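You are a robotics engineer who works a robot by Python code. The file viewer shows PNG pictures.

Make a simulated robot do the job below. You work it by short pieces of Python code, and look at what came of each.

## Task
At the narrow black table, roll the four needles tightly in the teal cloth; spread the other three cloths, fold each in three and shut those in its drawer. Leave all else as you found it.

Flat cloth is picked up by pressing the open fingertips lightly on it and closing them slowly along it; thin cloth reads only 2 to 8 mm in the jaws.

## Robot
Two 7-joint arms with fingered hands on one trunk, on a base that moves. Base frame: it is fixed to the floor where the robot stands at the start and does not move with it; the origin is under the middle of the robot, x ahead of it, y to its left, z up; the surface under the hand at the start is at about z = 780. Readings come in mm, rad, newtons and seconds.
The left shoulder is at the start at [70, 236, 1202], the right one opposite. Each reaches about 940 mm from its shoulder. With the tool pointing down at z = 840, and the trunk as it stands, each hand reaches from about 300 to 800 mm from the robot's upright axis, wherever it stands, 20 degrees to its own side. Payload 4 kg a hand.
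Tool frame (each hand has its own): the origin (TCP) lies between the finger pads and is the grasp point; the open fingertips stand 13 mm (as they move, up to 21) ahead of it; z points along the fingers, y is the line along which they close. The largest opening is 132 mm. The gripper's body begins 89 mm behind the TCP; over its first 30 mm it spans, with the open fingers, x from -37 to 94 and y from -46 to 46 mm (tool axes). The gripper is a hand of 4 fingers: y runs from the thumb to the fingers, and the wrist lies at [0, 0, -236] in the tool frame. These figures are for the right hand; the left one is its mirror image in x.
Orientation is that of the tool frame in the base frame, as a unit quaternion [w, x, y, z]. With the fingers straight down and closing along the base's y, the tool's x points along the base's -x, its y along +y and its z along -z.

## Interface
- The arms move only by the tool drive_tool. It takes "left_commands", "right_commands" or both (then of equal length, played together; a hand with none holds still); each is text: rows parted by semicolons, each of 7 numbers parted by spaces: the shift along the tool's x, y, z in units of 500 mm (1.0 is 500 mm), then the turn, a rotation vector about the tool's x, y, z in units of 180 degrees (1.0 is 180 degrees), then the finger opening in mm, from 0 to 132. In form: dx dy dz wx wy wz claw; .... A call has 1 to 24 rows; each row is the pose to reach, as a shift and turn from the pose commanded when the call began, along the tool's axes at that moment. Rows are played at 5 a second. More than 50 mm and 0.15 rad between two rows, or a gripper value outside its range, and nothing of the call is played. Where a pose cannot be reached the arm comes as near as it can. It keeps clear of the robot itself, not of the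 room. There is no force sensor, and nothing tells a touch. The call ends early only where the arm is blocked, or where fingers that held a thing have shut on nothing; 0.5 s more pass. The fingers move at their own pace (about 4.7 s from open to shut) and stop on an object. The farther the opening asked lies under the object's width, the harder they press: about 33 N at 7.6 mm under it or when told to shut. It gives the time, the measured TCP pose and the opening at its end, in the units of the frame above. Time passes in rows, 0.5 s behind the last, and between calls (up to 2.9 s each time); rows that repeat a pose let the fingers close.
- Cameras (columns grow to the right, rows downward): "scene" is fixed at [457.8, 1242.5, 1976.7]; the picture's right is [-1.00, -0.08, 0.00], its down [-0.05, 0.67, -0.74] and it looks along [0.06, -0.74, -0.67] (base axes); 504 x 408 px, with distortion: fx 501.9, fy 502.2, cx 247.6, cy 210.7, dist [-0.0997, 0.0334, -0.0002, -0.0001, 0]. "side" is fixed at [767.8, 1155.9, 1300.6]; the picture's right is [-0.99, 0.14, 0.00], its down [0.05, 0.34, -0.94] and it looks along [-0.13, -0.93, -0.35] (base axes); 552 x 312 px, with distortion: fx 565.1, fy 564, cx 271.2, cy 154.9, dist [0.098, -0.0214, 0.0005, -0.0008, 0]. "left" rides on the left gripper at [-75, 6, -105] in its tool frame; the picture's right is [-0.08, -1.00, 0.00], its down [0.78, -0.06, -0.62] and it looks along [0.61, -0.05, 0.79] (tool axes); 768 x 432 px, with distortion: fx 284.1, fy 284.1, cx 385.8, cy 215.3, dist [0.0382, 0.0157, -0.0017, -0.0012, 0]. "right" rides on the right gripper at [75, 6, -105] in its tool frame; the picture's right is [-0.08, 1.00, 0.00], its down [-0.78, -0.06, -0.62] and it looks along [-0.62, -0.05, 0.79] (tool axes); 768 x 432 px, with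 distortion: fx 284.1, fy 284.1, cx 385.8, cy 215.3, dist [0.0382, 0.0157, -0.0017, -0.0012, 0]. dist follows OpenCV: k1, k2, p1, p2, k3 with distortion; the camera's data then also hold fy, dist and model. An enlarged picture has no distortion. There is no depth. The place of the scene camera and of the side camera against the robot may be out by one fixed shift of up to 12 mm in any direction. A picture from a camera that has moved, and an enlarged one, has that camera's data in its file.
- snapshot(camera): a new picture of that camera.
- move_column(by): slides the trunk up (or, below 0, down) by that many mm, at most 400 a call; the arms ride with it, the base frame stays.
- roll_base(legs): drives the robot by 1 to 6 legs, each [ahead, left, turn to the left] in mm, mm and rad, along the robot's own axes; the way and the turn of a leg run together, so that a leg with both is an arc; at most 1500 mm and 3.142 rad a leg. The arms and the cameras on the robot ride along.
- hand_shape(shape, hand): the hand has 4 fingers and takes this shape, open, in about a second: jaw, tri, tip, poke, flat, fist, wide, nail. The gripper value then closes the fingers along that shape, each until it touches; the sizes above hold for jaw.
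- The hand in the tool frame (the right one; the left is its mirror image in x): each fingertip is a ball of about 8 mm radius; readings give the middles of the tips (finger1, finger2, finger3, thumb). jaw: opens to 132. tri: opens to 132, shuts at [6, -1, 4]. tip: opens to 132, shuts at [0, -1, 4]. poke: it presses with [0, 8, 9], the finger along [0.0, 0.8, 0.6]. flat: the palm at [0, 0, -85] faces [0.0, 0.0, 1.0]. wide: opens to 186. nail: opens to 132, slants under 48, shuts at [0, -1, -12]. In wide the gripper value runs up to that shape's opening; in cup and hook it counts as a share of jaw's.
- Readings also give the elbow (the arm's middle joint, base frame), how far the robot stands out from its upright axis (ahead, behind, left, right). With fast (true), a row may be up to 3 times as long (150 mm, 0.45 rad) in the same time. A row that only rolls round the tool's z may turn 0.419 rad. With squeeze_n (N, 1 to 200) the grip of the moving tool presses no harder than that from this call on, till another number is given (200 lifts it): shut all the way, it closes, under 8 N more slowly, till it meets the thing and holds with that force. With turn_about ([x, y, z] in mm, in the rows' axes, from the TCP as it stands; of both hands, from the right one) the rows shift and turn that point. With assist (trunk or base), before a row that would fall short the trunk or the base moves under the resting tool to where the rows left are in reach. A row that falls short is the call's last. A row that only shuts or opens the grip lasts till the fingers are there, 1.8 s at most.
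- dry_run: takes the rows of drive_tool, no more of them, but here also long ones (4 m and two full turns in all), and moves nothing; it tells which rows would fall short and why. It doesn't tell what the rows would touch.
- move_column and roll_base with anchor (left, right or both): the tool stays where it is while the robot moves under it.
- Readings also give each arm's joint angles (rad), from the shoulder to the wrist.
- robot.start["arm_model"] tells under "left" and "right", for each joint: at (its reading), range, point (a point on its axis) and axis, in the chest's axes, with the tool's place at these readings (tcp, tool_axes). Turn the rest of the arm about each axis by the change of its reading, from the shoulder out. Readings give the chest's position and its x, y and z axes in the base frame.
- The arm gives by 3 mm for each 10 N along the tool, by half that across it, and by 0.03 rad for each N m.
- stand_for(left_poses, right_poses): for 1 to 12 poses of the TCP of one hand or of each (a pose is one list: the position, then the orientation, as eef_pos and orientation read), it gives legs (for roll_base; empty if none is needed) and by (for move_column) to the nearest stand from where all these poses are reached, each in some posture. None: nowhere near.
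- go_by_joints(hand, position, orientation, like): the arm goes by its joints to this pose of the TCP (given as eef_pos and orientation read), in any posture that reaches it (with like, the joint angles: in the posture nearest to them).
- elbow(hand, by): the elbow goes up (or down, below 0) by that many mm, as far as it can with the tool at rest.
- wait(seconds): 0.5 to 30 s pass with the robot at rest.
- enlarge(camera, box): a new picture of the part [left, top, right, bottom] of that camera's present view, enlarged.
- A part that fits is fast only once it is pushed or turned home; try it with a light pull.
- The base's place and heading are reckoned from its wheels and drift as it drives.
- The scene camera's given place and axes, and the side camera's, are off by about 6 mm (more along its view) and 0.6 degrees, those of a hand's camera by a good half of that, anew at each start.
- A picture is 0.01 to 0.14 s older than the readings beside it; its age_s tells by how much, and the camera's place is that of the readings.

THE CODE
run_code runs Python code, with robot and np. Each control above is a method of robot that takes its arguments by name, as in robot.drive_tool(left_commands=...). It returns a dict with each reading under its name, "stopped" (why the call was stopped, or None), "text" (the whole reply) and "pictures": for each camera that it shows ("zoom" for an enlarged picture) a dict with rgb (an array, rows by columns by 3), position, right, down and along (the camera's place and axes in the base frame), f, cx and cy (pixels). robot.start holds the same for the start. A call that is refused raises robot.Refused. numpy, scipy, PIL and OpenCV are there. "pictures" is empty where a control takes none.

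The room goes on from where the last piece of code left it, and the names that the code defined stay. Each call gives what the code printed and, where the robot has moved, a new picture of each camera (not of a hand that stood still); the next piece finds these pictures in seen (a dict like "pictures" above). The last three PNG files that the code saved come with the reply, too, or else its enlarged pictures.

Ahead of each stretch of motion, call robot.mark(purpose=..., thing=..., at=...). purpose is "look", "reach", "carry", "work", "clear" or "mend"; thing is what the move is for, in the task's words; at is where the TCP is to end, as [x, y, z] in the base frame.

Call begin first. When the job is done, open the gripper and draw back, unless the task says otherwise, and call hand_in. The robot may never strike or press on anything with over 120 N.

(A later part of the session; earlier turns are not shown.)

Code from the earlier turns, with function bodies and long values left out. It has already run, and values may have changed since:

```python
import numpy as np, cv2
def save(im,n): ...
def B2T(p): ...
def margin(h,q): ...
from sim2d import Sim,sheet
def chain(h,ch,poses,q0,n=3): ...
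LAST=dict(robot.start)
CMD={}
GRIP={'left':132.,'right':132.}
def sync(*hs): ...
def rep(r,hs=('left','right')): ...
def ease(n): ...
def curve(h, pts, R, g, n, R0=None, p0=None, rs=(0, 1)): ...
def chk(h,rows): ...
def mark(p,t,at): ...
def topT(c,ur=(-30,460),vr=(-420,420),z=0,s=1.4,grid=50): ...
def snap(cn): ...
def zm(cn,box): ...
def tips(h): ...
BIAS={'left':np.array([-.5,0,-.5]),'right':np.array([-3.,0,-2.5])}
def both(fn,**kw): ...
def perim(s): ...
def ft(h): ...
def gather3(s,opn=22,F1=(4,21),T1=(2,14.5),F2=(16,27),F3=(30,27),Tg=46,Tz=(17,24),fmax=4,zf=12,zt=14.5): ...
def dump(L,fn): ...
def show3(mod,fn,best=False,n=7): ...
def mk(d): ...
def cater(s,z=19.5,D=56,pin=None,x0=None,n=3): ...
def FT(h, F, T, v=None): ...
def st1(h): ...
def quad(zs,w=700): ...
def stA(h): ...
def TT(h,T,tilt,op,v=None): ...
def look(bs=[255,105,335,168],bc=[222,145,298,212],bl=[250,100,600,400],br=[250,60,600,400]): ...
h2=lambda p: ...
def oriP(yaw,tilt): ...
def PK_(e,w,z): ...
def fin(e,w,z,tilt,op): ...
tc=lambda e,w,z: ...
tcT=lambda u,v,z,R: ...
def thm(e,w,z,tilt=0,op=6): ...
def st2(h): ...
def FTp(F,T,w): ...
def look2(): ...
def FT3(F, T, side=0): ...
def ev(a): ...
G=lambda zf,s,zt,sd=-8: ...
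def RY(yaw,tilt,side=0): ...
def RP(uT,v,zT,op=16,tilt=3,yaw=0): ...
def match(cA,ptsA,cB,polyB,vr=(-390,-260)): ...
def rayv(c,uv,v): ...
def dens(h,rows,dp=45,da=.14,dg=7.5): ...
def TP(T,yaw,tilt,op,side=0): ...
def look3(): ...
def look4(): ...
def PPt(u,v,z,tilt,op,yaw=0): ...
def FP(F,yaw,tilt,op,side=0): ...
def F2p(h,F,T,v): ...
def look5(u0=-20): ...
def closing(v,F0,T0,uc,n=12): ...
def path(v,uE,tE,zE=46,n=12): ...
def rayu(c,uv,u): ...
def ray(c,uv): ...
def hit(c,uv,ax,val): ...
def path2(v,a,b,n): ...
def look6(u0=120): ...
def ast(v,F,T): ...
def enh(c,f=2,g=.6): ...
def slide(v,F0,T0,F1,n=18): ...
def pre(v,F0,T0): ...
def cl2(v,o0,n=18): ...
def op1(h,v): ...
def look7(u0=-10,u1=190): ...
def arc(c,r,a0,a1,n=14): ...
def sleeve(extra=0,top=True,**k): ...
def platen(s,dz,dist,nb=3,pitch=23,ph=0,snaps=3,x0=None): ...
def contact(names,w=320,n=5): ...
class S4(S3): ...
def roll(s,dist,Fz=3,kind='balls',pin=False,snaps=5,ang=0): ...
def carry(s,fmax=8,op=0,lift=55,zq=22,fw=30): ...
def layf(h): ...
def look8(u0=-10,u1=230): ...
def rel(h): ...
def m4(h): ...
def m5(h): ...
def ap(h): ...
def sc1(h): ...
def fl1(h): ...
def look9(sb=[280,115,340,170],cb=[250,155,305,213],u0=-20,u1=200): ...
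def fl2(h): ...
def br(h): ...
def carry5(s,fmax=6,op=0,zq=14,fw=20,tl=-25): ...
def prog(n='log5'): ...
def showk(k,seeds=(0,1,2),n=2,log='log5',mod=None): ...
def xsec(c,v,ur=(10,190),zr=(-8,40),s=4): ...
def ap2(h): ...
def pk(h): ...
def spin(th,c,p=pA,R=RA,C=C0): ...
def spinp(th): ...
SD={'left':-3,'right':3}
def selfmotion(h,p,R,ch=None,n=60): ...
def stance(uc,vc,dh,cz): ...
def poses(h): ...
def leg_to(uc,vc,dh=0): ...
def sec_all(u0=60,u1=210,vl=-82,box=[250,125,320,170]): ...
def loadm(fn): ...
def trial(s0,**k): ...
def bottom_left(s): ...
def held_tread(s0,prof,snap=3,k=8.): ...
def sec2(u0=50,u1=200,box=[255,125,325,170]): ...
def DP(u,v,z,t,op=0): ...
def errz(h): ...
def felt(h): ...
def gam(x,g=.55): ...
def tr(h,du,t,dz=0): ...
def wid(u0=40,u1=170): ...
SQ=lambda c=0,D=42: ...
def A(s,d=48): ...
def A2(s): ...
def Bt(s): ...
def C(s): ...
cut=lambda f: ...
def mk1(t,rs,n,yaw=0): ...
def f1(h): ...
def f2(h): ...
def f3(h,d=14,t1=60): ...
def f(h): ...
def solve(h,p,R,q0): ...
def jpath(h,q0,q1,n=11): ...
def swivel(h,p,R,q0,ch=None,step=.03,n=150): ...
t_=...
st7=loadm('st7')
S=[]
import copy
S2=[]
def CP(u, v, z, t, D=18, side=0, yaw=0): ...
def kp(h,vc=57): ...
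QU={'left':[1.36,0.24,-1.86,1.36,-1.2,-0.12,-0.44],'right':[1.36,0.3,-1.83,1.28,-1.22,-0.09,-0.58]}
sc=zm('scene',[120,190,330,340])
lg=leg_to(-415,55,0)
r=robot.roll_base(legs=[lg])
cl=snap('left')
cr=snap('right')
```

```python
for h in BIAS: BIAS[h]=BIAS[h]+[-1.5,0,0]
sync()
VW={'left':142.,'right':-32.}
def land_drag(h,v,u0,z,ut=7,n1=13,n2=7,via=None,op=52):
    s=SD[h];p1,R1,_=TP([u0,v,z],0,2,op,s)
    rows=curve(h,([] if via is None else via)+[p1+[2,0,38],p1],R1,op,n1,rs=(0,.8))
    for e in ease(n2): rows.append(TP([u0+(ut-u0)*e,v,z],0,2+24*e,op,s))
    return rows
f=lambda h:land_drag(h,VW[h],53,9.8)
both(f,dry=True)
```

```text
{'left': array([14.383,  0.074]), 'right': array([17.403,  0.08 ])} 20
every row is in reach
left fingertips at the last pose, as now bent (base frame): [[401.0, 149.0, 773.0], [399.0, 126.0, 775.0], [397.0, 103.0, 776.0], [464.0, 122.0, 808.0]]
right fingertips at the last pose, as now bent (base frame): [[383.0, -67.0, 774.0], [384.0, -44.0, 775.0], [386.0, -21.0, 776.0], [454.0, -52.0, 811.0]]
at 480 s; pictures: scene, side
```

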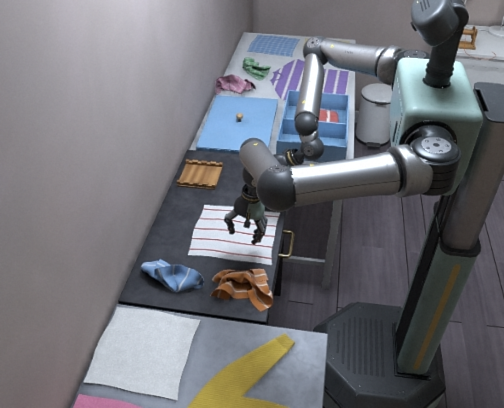

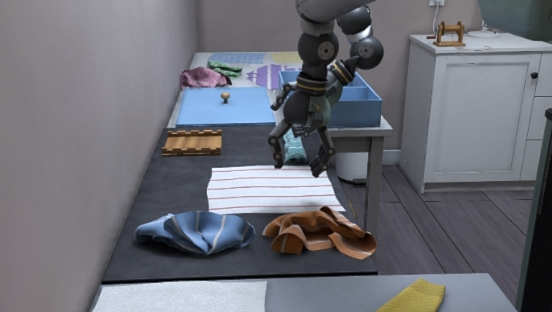

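```python
def land_drag(h,v,u0,z,ut=7,n1=13,n2=7,via=None,op=52):
    s=SD[h];p1,R1,_=TP([u0,v,z],0,2,op,s)
    rows=curve(h,([] if via is None else via)+[p1+[2,0,38],p1],R1,op,n1,rs=(0,.8));rows.append(rows[-1])
    for e in ease(n2): rows.append(TP([u0+(ut-u0)*e,v,z],0,2+24*e,op,s))
    return rows
mark('reach','white cloth',[-25,142,0])
r=both(f,squeeze_n=10)
for h in('left','right'):print(h,tips(h).round(1))
def hemview(v0=-110,v1=220,u0=-60,u1=320):
    sc=zm('scene',[165,185,325,305]);sz=zm('side',[190,130,400,240])
    save(np.hstack([topT(sc,(u0,u1),(v0,v1),0,2,50),cv2.resize(enh(sz,1,.75),(860,int(860*sz['rgb'].shape[0]/sz['rgb'].shape[1])))[:int((u1-u0)*2)].tolist() and np.pad(cv2.resize(enh(sz,1,.75),(860,450)),((0,int((u1-u0)*2)-450),(0,0),(0,0)))]),'a.png')
hemview()
```

```text
left t=484.6 [-27.3 140.6  -1.5] {'tilt': 26.5, 'side': -3.4, 'yaw': -178.5} open 52.4 err [-0.2 -0.8  0.9] q [ 1.24  0.42 -2.09  2.08 -1.05 -1.04 -0.  ]
right t=484.6 [-26.5 -31.7  -0.5] {'tilt': 26.5, 'side': 3.1, 'yaw': 178.6} open 52.1 err [ 0.6 -0.3  1.9] q [ 1.18  0.46 -2.    2.08 -1.1  -1.06 -0.05]
left [[-55.3 162.7 -21.8]
 [-55.6 139.2 -21.7]
 [-55.  116.1 -19.8]
 [  6.7 141.1  10.7]]
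right [[-54.1 -53.1 -21.9]
 [-54.2 -30.3 -20.2]
 [-54.8  -7.1 -18.2]
 [  7.4 -32.1  12.1]]
at 485 s; pictures: scene, right, left, side, a.png
```

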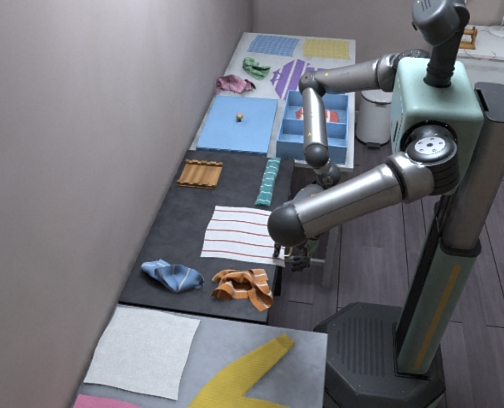

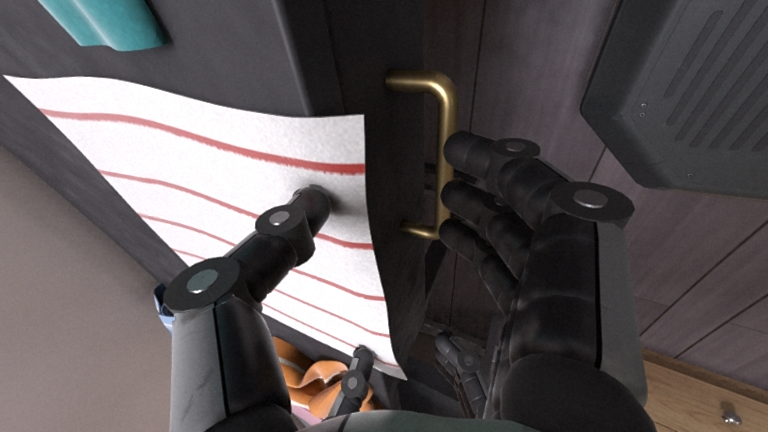

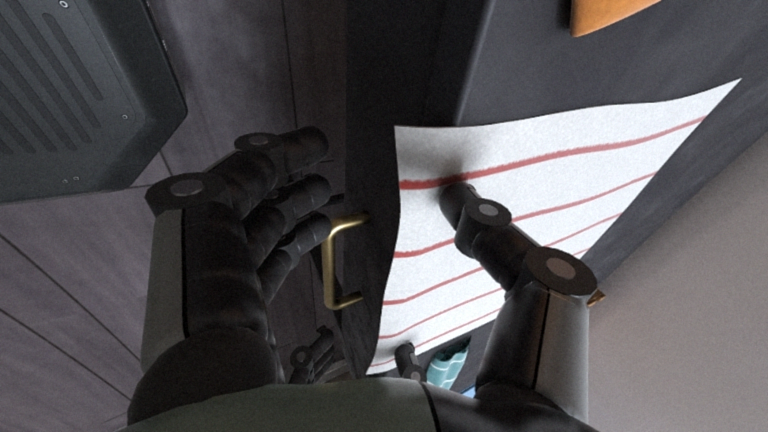

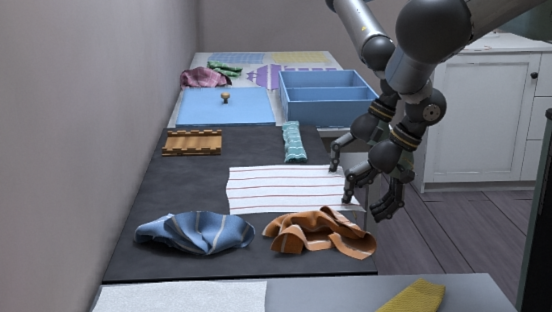

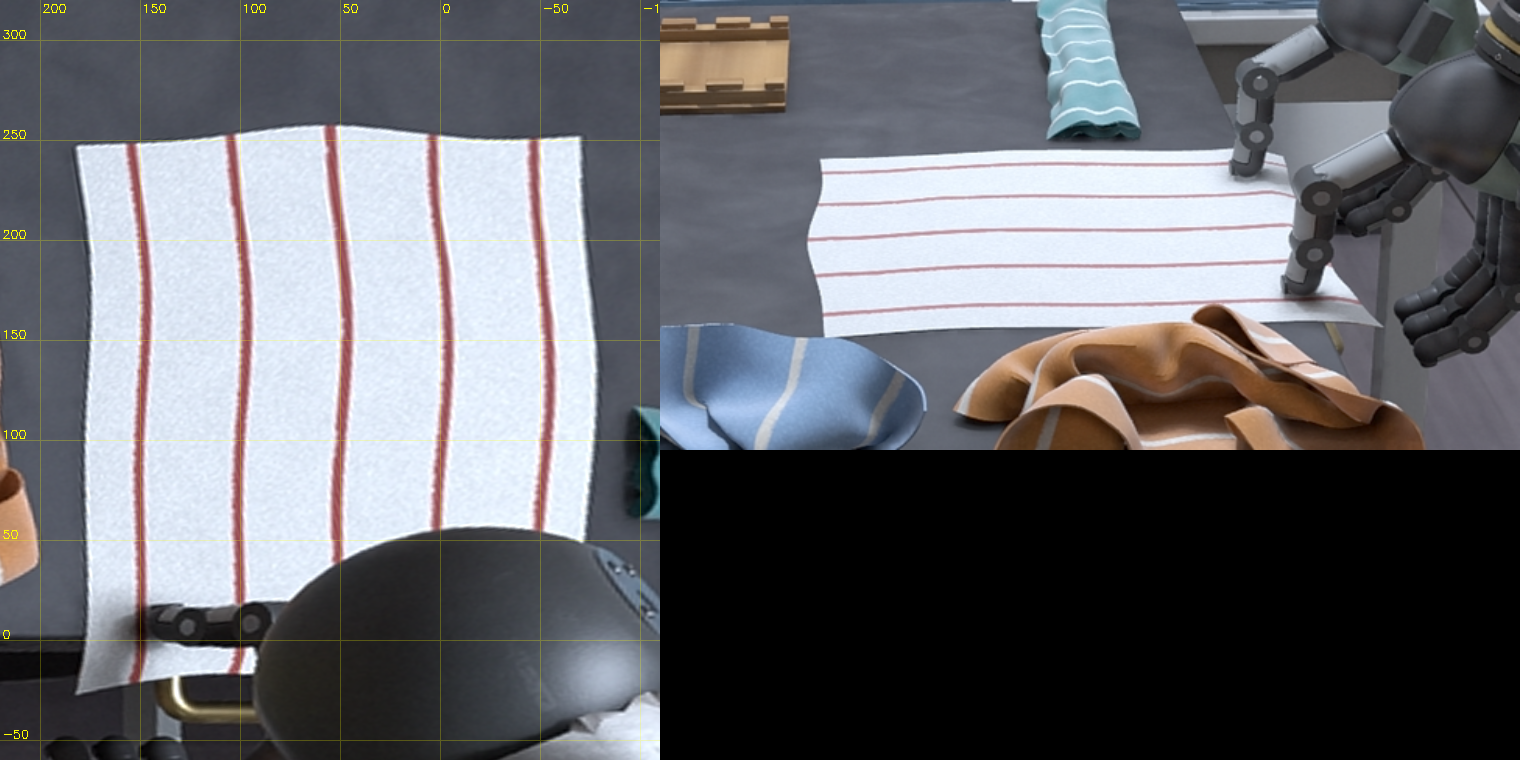

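```python
SC=[(70,30),(66,36),(61,41),(55.5,45),(50,47.5),(44.5,49),(39,49),(34,48),(29.5,46),(26,42),(23,36),(20,29),(18,23),(18,21),(18,20)]
def scoop_rows(h,v,ut=7.5,z=10.3): return [TP([ut,v,z],0,t,D-18,SD[h]) for D,t in SC]
mark('reach','white cloth',[-2,142,10])
r=both(lambda h:scoop_rows(h,VW[h]),squeeze_n=10)
for h in('left','right'):print(h,tips(h).round(1))
def grips(): save(quad([zm('left',[270,60,520,300]),zm('right',[260,60,510,300])],700),'z.png')
grips()
```

```text
left t=488.2 [ -4.4 141.1  12.2] {'tilt': 20.0, 'side': -3.0, 'yaw': -178.8} open 0.0 err [-1.1 -0.9  1.6] q [ 1.31  0.45 -2.02  2.04 -1.08 -0.81 -0.07]
right t=488.2 [ -4.7 -32.1  12.8] {'tilt': 20.0, 'side': 3.0, 'yaw': 178.8} open 0.0 err [-1.5 -0.1  2.2] q [ 1.22  0.5  -1.9   2.04 -1.15 -0.84 -0.12]
left [[ -5.5 164.3   5.2]
 [ -7.2 140.    3.8]
 [ -4.7 117.5   9.2]
 [  7.9 141.3  11.1]]
right [[ -7.2 -55.3   5.5]
 [ -7.  -31.1   5.3]
 [ -5.   -9.    8.7]
 [  7.8 -31.7  13. ]]
at 488 s; pictures: scene, right, left, side, z.png
```

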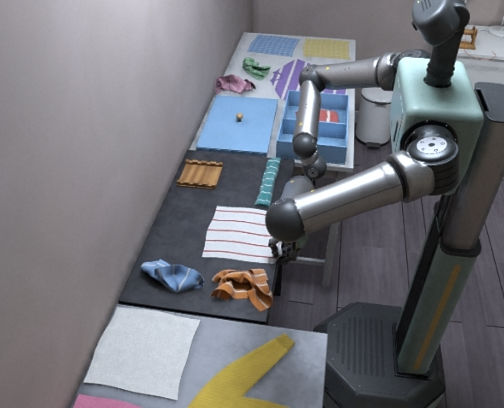

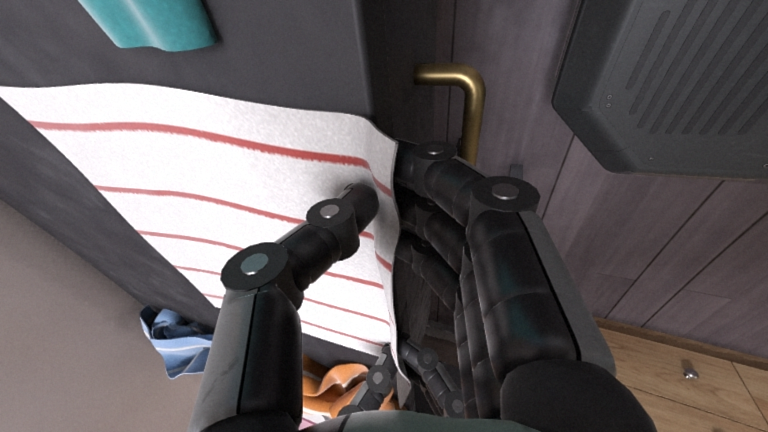

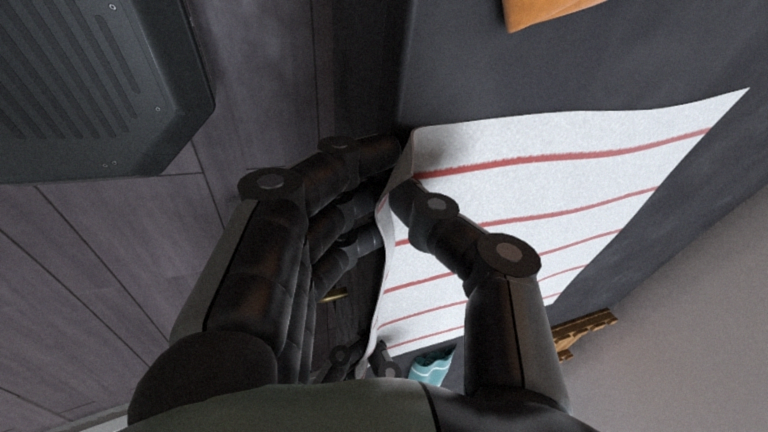

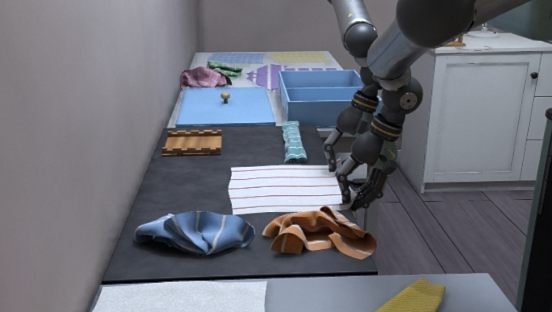

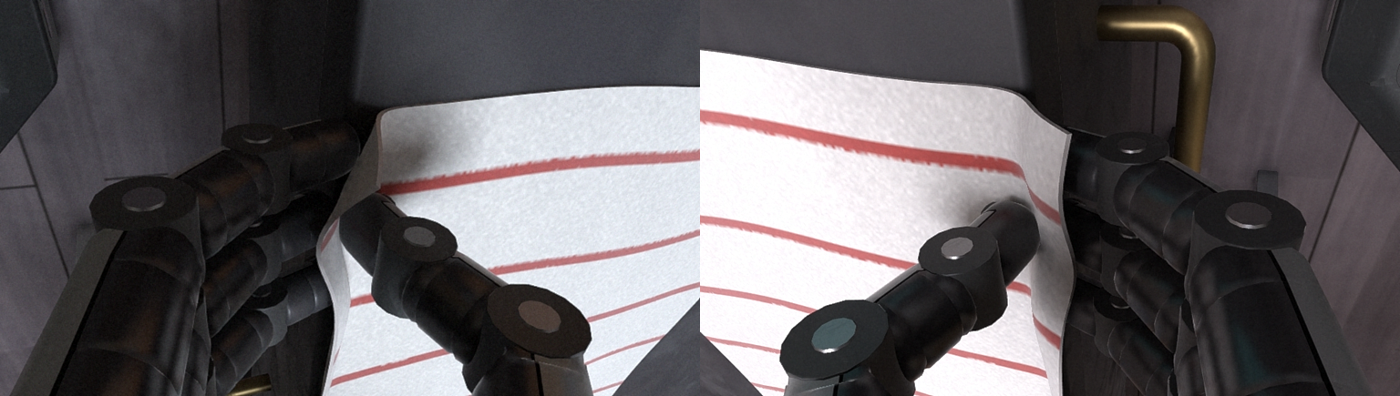

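```python
from scipy.interpolate import CubicSpline,PchipInterpolator
def kpath(K,n,h,v,k0=None,e=True):
    # K: keys (u,z,tilt,D) of the middle between the tips; smooth through them
    K=np.array(K,float);d=np.r_[0,np.cumsum(np.linalg.norm(np.diff(K,axis=0)*[1,1,.6,.8],axis=1)+1e-3)];g=PchipInterpolator(d/d[-1],K)
    ss=ease(n) if e else np.arange(1,n+1)/n
    return [CP(k[0],v,k[1],k[2],k[3],SD[h]) for k in g(ss)]
def know(h):
    p,R=CMD[h];c=p+R@np.array([0,-1,4.5]);return (c[0],c[2],np.degrees(np.arcsin(R[0,2])),GRIP[h]+18)
f=lambda h:kpath([know(h),(-12,30,18,18),(-44,54,12,18),(-34,78,6,18),(0,84,0,18),(40,72,-8,18),(70,50,-15,18)],21,h,VW[h])
print(know('left'),chk('left',f('left')))
mark('work','white cloth',[70,142,54])
r=both(f)
hemview()
```

```text
(np.float64(-0.7862235154103385), np.float64(6.756834848192085), np.float64(19.999999999999993), 18) [14.033  0.051]
left t=493.7 [ 70.7 140.6  55.1] {'tilt': -15.0, 'side': -3.2, 'yaw': 179.1} open 0.0 err [ 0.5 -1.7  0.5] q [ 1.47  0.3  -1.92  1.4  -1.25  0.23 -0.48]
right t=493.7 [ 70.3 -33.4  54.7] {'tilt': -14.7, 'side': 3.4, 'yaw': -179.0} open 0.0 err [ 0.1 -1.1  0.1] q [ 1.48  0.32 -1.94  1.41 -1.24  0.23 -0.48]
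at 494 s; pictures: scene, right, left, side, a.png
```

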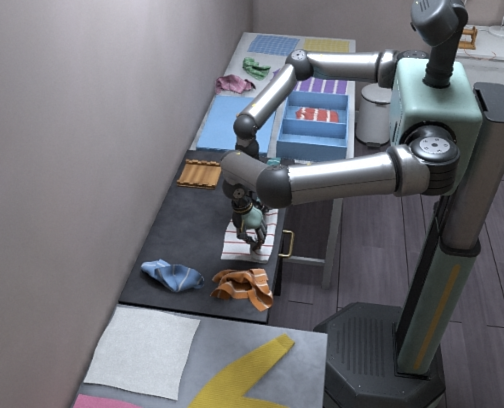

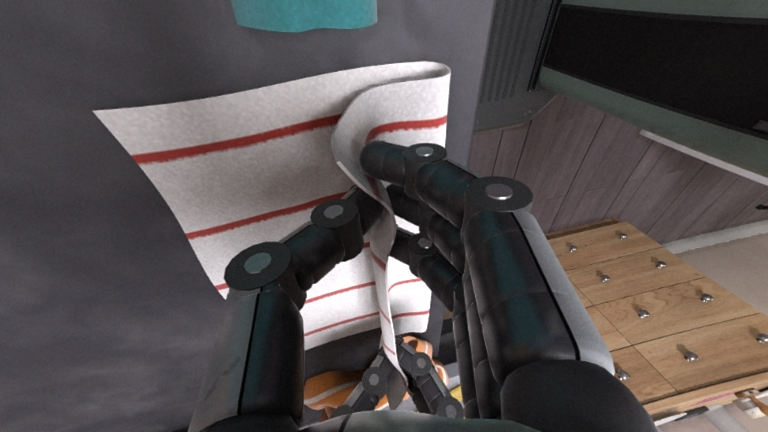

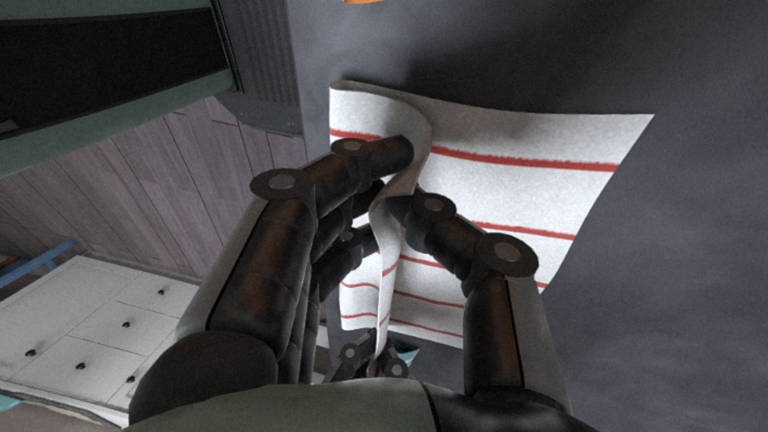

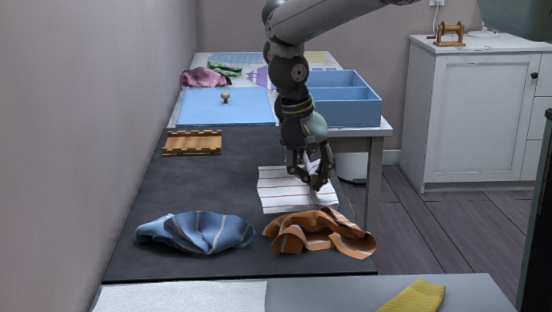

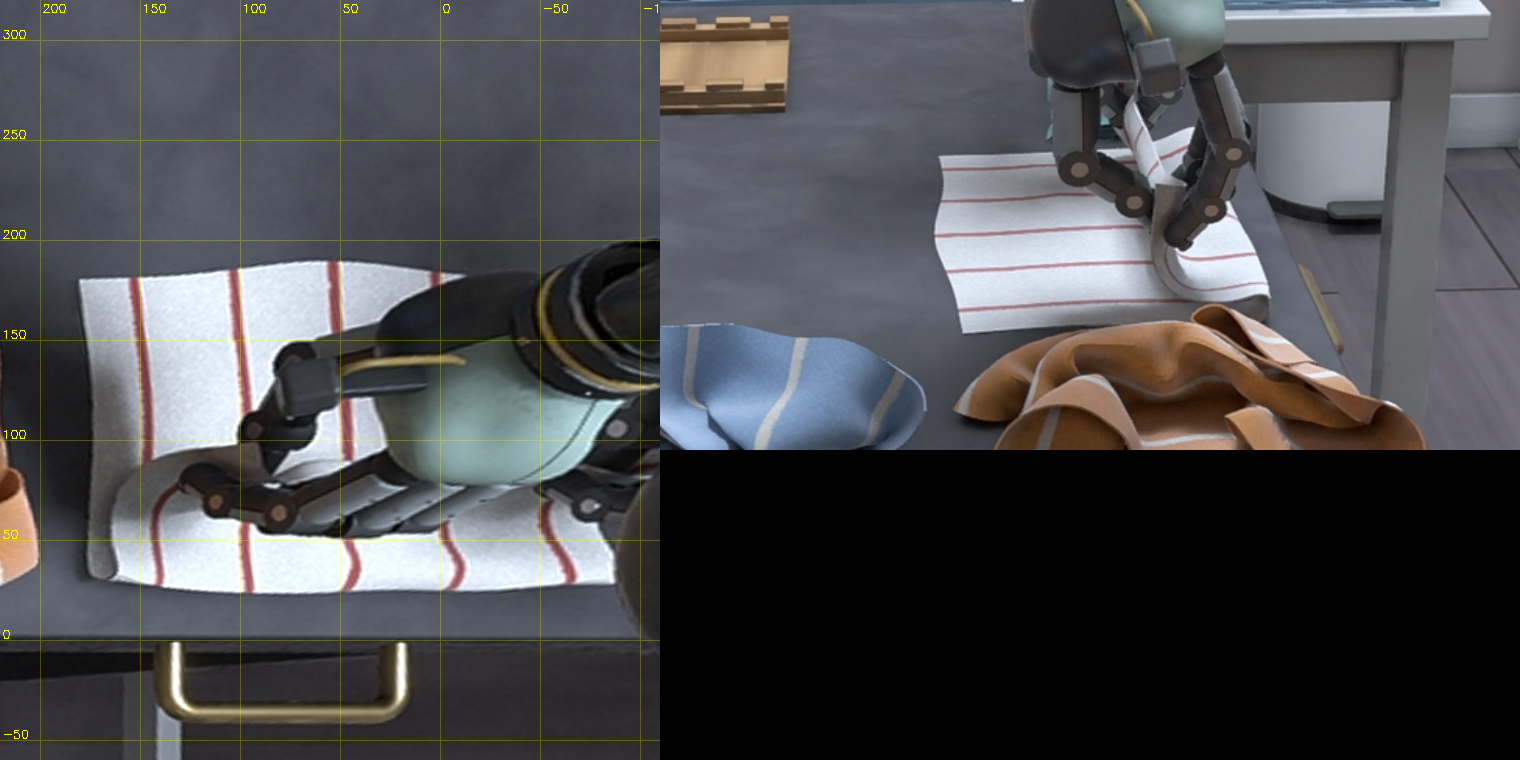

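```python
def simhold(L,mt,mcc=.6,t=1.6,stub=14,Len=268,far=245):
    n=58;l0=Len/(n-1)
    # start with the hem standing in the pinch at the rim
    P=[(-4,7+stub),(-1,7),(1,3),(6,t/2),(400,t/2)];X=st7.resample(P,l0,Len+.1)
    s=st7.S8(X,[],L=L,t=t,mcc=mcc,mf=1.1,mt=mt,ky=.3);s.K=(-1,7,20,17);s.D=19.2;s.h=st7.hp((-1,7),20,19.2);s.x[:,0]+=0
    st7.run(s,[(-1,7,20,17)]);return s
K1=[(-12,30,18,17),(-44,54,12,17),(-34,78,6,17),(0,84,0,17),(40,72,-8,17),(70,50,-15,17)]
SS={}
for L in (9,12,16):
    for mt in (.12,.2,.35):
        s=simhold(L,mt);f0=s.x[-1,0];st7.run(s,K1,(),st=1.3);s.rest(10);s.snap('L%d mt%.2f f0 %.0f '%(L,mt,f0)+st7.info(s)[:8]+' far %.0f'%s.x[-1,0]);SS[L,mt]=s
save(sheet([[s.frames[-1] for s in SS.values()]],3),'a.png')
sz=zm('side',[270,160,350,222]);cl=zm('left',[300,50,520,260]);cr=zm('right',[290,40,510,250])
save(np.hstack([xsec(sz,178,(0,130),(-4,90),4),xsec(cr,-70,(0,130),(-4,90),4),xsec(cl,178,(0,130),(-4,90),4)]),'x.png')
```

```text
at 494 s; pictures: a.png, x.png
```

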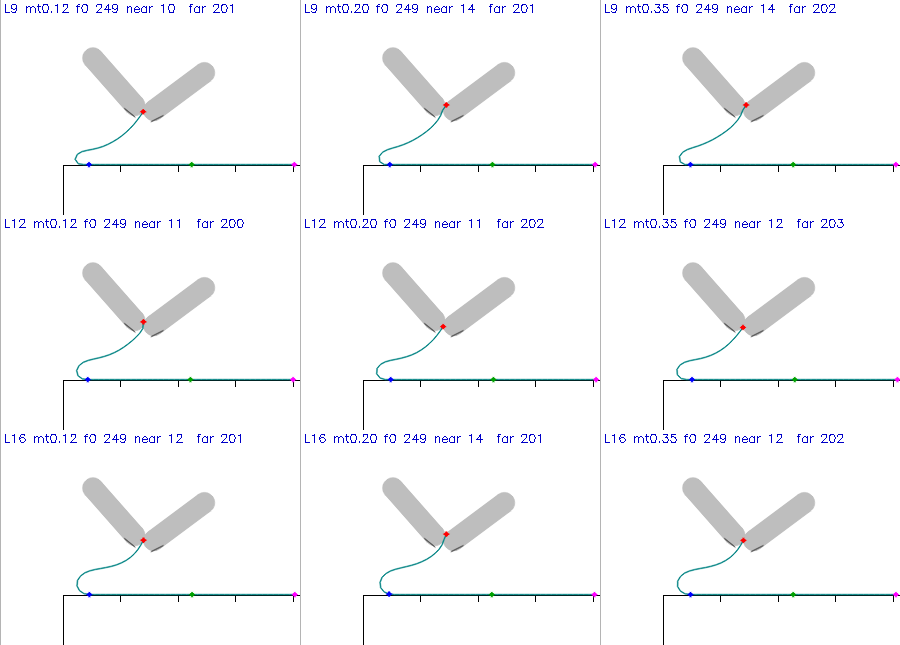

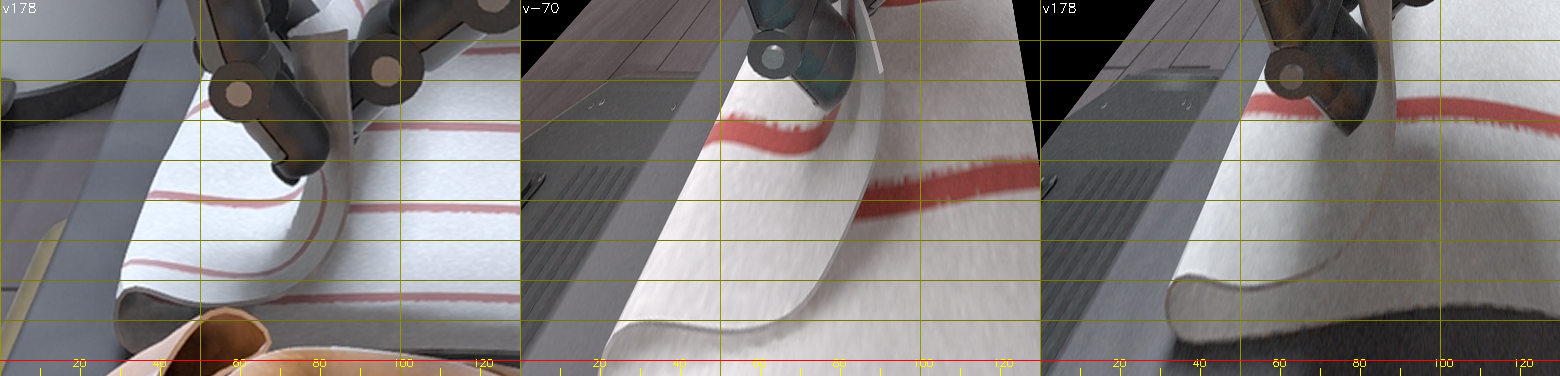

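```python
def simhold(L,mt,mcc=.6,t=1.6,stub=22,Len=268):
    n=58;l0=Len/(n-1);a=np.radians(20)
    c=np.array([-1,9.]);d=np.array([-np.sin(a),np.cos(a)]);T=c+np.array([np.cos(a),np.sin(a)])*9.6
    P=[c+d*stub,c]+[T+9.6*np.array([np.cos(b),np.sin(b)]) for b in np.radians([220,245,270])]+[(25,t/2),(400,t/2)];X=st7.resample(P,l0,Len+.1)
    s=st7.S8(X,[],L=L,t=t,mcc=mcc,mf=1.4,mt=mt,ky=.3);s.K=(-1,9,20,17);s.D=18.4;s.h=st7.hp((-1,9),20,18.4)
    st7.run(s,[(-1,9,20,17)],fmax=6);return s
SS={}
for L,mt,mcc in ((10,.2,.6),(13,.3,.8),(15,.2,.4)):
    s=simhold(L,mt,mcc);f0=s.x[-1,0];st7.run(s,K1,(),st=1.3,fmax=6);s.rest(10);s.snap('f0 %.0f '%(f0)+st7.info(s)[:8]+' far %.0f'%s.x[-1,0]);SS[L]=s
out=[]
for s0 in SS.values():
  for K2 in ([(35,66,-7,17),(-4,62,0,17),(20,56,-6,17),(52,42,-14,17),(70,22,-20,17)],):
    s=copy.deepcopy(s0);st7.run(s,K2,(1,3,4),st=1.3,fmax=6)
    st7.rel(s,[(80,24,-20,45),(98,28,-15,58),(112,55,-10,58)],(0,1));s.snap(st7.info(s));out.append(s.frames)
save(sheet(out,7)[:, :2100],'a.png')
```

```text
at 494 s; pictures: none, as the robot has not moved
```

```python
save(sheet(out,4),'b.png')
```

```text
at 494 s; pictures: b.png
```

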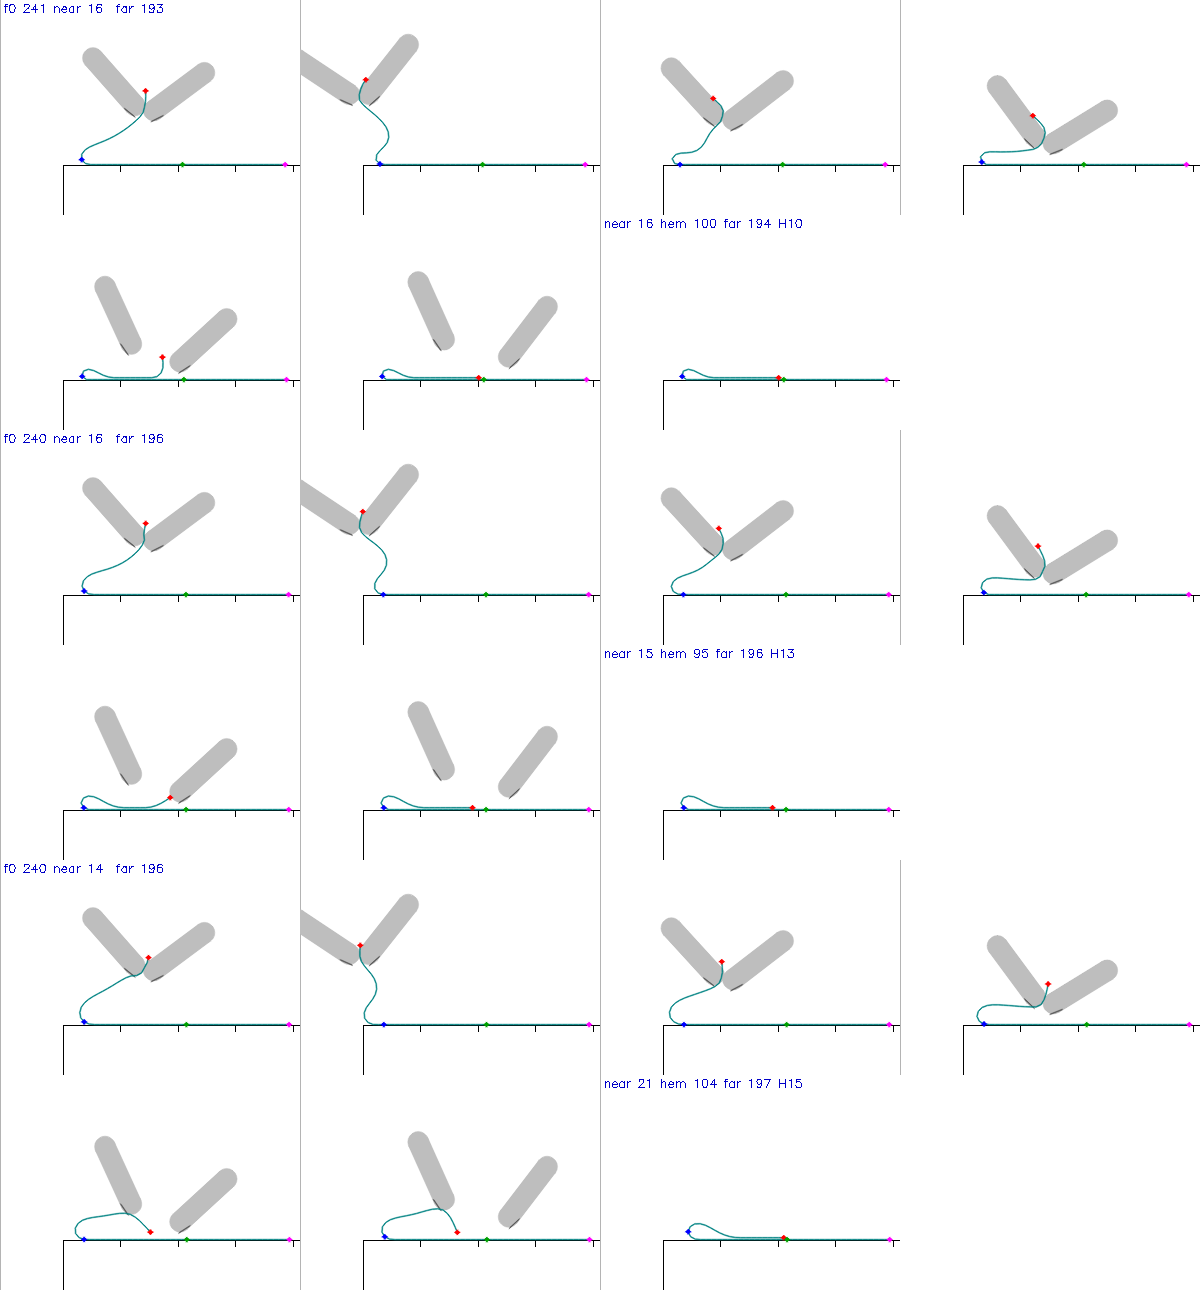

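```python
K1b=[(-12,30,18,17),(-48,60,12,17),(-38,86,6,17),(0,95,0,17),(40,80,-8,17),(70,50,-15,17)]
out=[]
for L,mt,mcc in ((10,.2,.6),(12,.3,.8)):
  s0=simhold(L,mt,mcc);st7.run(s0,K1b,(),st=1.3,fmax=6);s0.rest(10);s0.snap(st7.info(s0)[:8]+' far %.0f'%s0.x[-1,0])
  for K2 in ([(30,76,-7,17),(-15,70,2,17),(-40,48,10,17),(-22,58,4,17),(5,64,-2,17),(38,56,-10,17),(60,40,-16,17),(70,22,-20,17)],
             [(30,76,-7,17),(-8,72,2,17),(-26,56,6,17),(-14,59,3,17),(8,62,-2,17),(38,55,-10,17),(60,40,-16,17),(70,22,-20,17)]):
    s=copy.deepcopy(s0);st7.run(s,K2,(2,4,7),st=1.3,fmax=6)
    st7.rel(s,[(80,24,-20,45),(98,28,-15,58),(112,55,-10,58)],());s.snap(st7.info(s));out.append(s.frames)
save(sheet(out,5),'b.png')
```

```text
at 494 s; pictures: b.png
```

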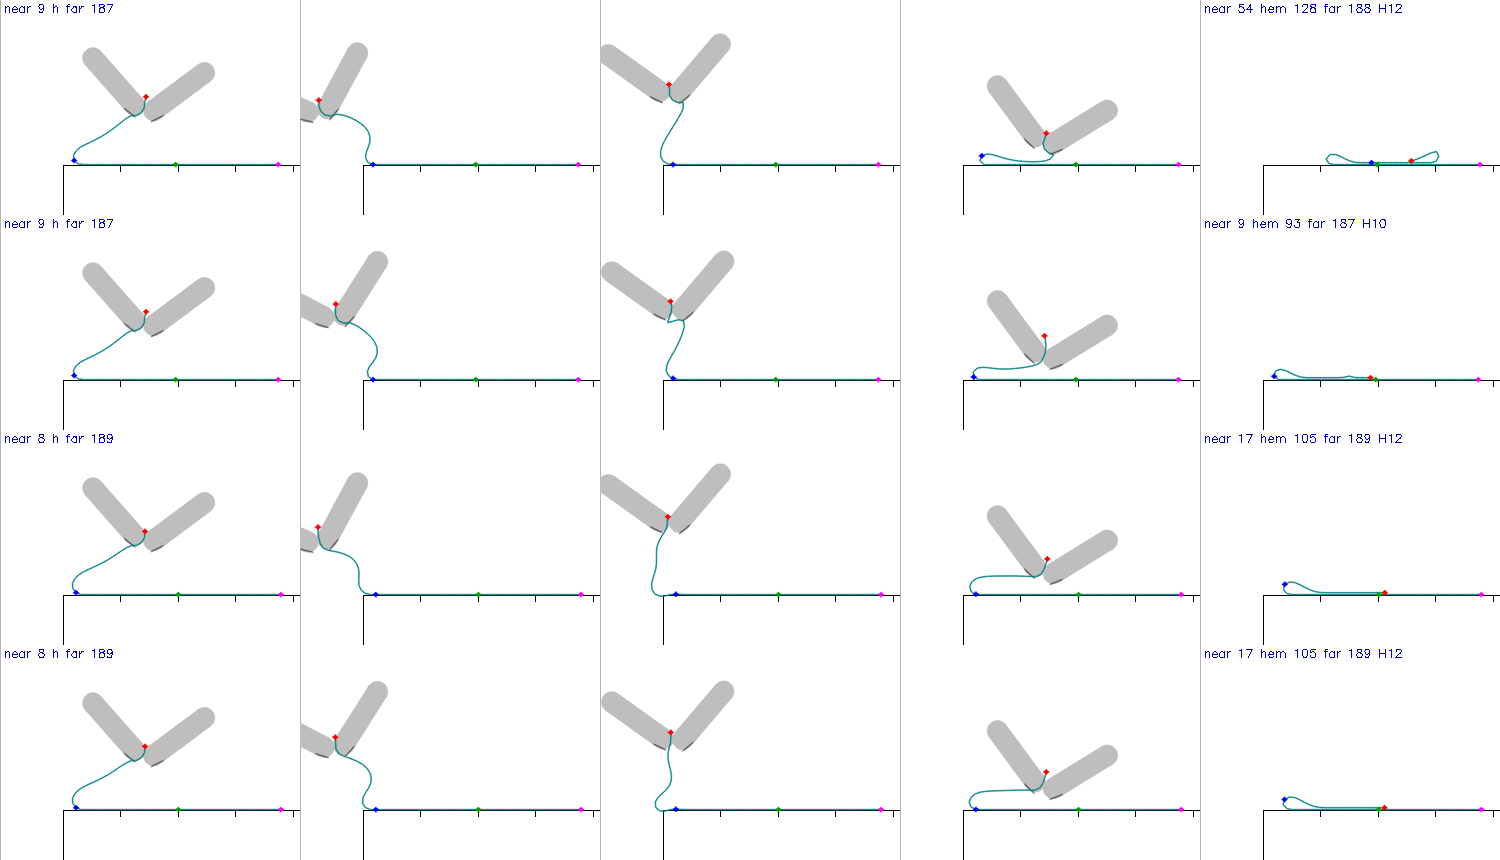

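```python
f=lambda h:kpath([know(h),(40,74,-8,18),(4,84,0,18),(-30,73,6,18),(-43,58,8,18),(-28,60,5,18),(-5,65,0,18),(25,63,-7,18),(52,47,-14,18)],24,h,VW[h])
print(chk('left',f('left')))
mark('mend','white cloth',[52,142,51])
r=both(f)
def sect(vl=178,vr=-70,ur=(-10,130),zr=(-4,70)):
    cl=zm('left',[280,20,700,300]);cr=zm('right',[60,20,500,300]);sc=zm('scene',[205,195,300,275])
    save(np.hstack([xsec(cr,vr,ur,zr,5),xsec(cl,vl,ur,zr,5)]),'x.png')
    save(np.hstack([topT(sc,(-30,230),(-110,220),0,2.4,20),cv2.resize(enh(zm('side',[245,150,365,225]),1,.8),(700,624))]),'a.png')
sect()
```

```text
[14.16   0.047]
left t=498.9 [ 52.  140.6  52.3] {'tilt': -14.0, 'side': -3.2, 'yaw': 179.4} open 0.0 err [-0.1 -1.7  0.7] q [ 1.47  0.34 -1.92  1.5  -1.23  0.18 -0.42]
right t=498.9 [ 52.4 -33.6  51.8] {'tilt': -14.0, 'side': 3.0, 'yaw': -179.5} open 0.0 err [ 0.3 -1.3  0.2] q [ 1.48  0.35 -1.92  1.5  -1.23  0.18 -0.42]
at 499 s; pictures: scene, right, left, side, x.png, a.png
```

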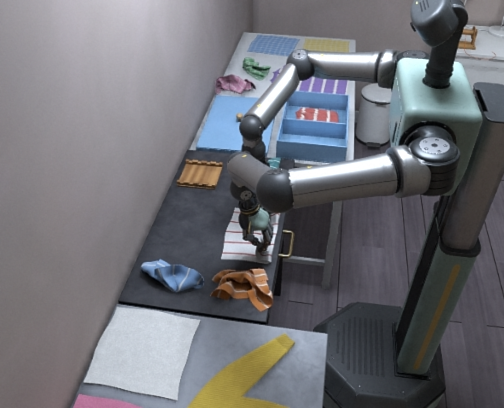

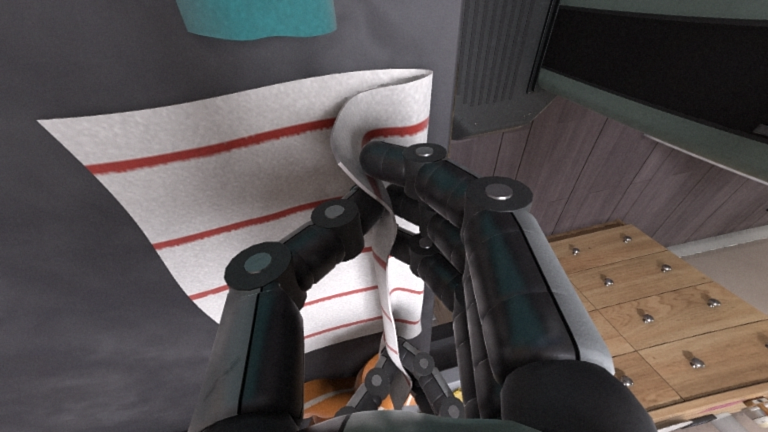

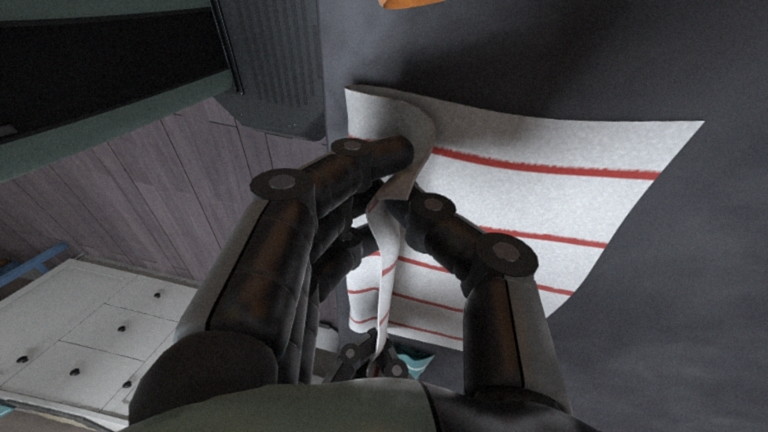

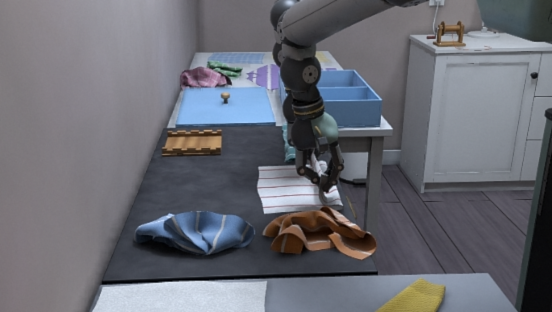

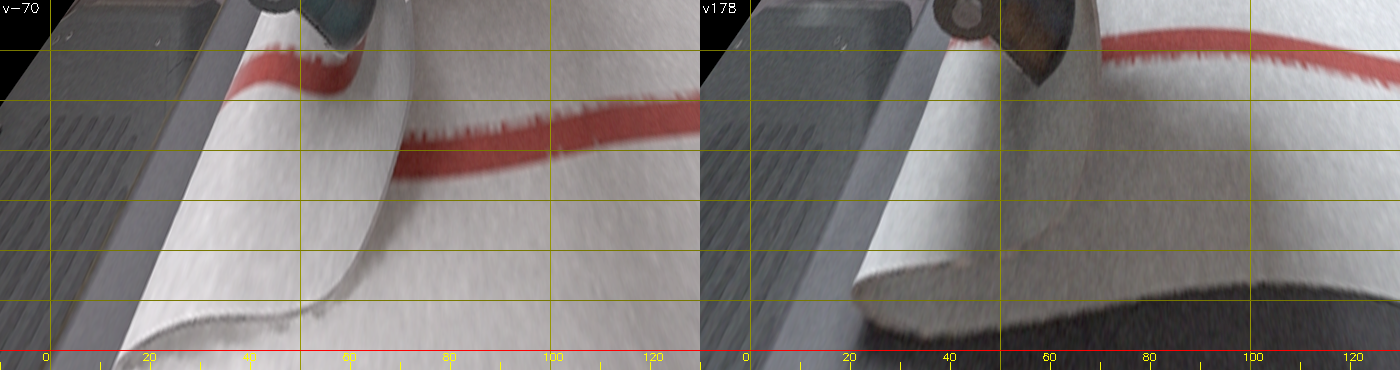

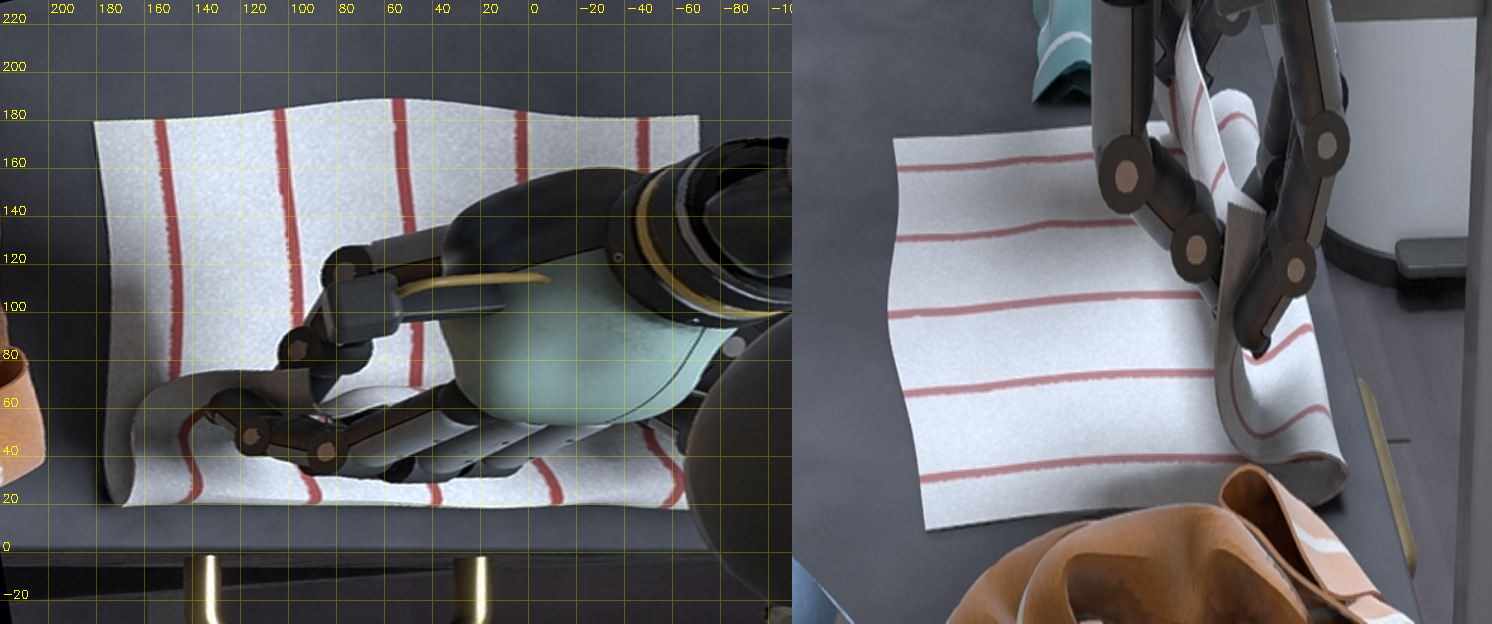

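```python
def f(h):
    a=kpath([know(h),(22,70,-6,18),(-20,71,3,18),(-47,48,9,18),(-57,23,12,18)],12,h,VW[h])
    b=kpath([(-57,23,12,18),(-44,31,9,18),(-24,47,4,18),(0,54,-2,18),(28,50,-8,18),(50,38,-14,18)],11,h,VW[h])
    return a+[a[-1]]+b
print(chk('left',f('left')))
mark('mend','white cloth',[50,142,42])
r=both(f);sect()
```

```text
[15.587  0.057]
left t=504.3 [ 49.9 140.8  43.1] {'tilt': -14.0, 'side': -3.2, 'yaw': 179.0} open 0.0 err [-0.2 -1.4  0.5] q [ 1.44  0.34 -1.92  1.49 -1.22  0.16 -0.44]
right t=504.3 [ 50.1 -33.2  43.1] {'tilt': -14.2, 'side': 3.2, 'yaw': -179.1} open 0.0 err [-0.  -0.9  0.5] q [ 1.46  0.34 -1.93  1.48 -1.21  0.17 -0.44]
at 504 s; pictures: scene, right, left, side, x.png, a.png
```

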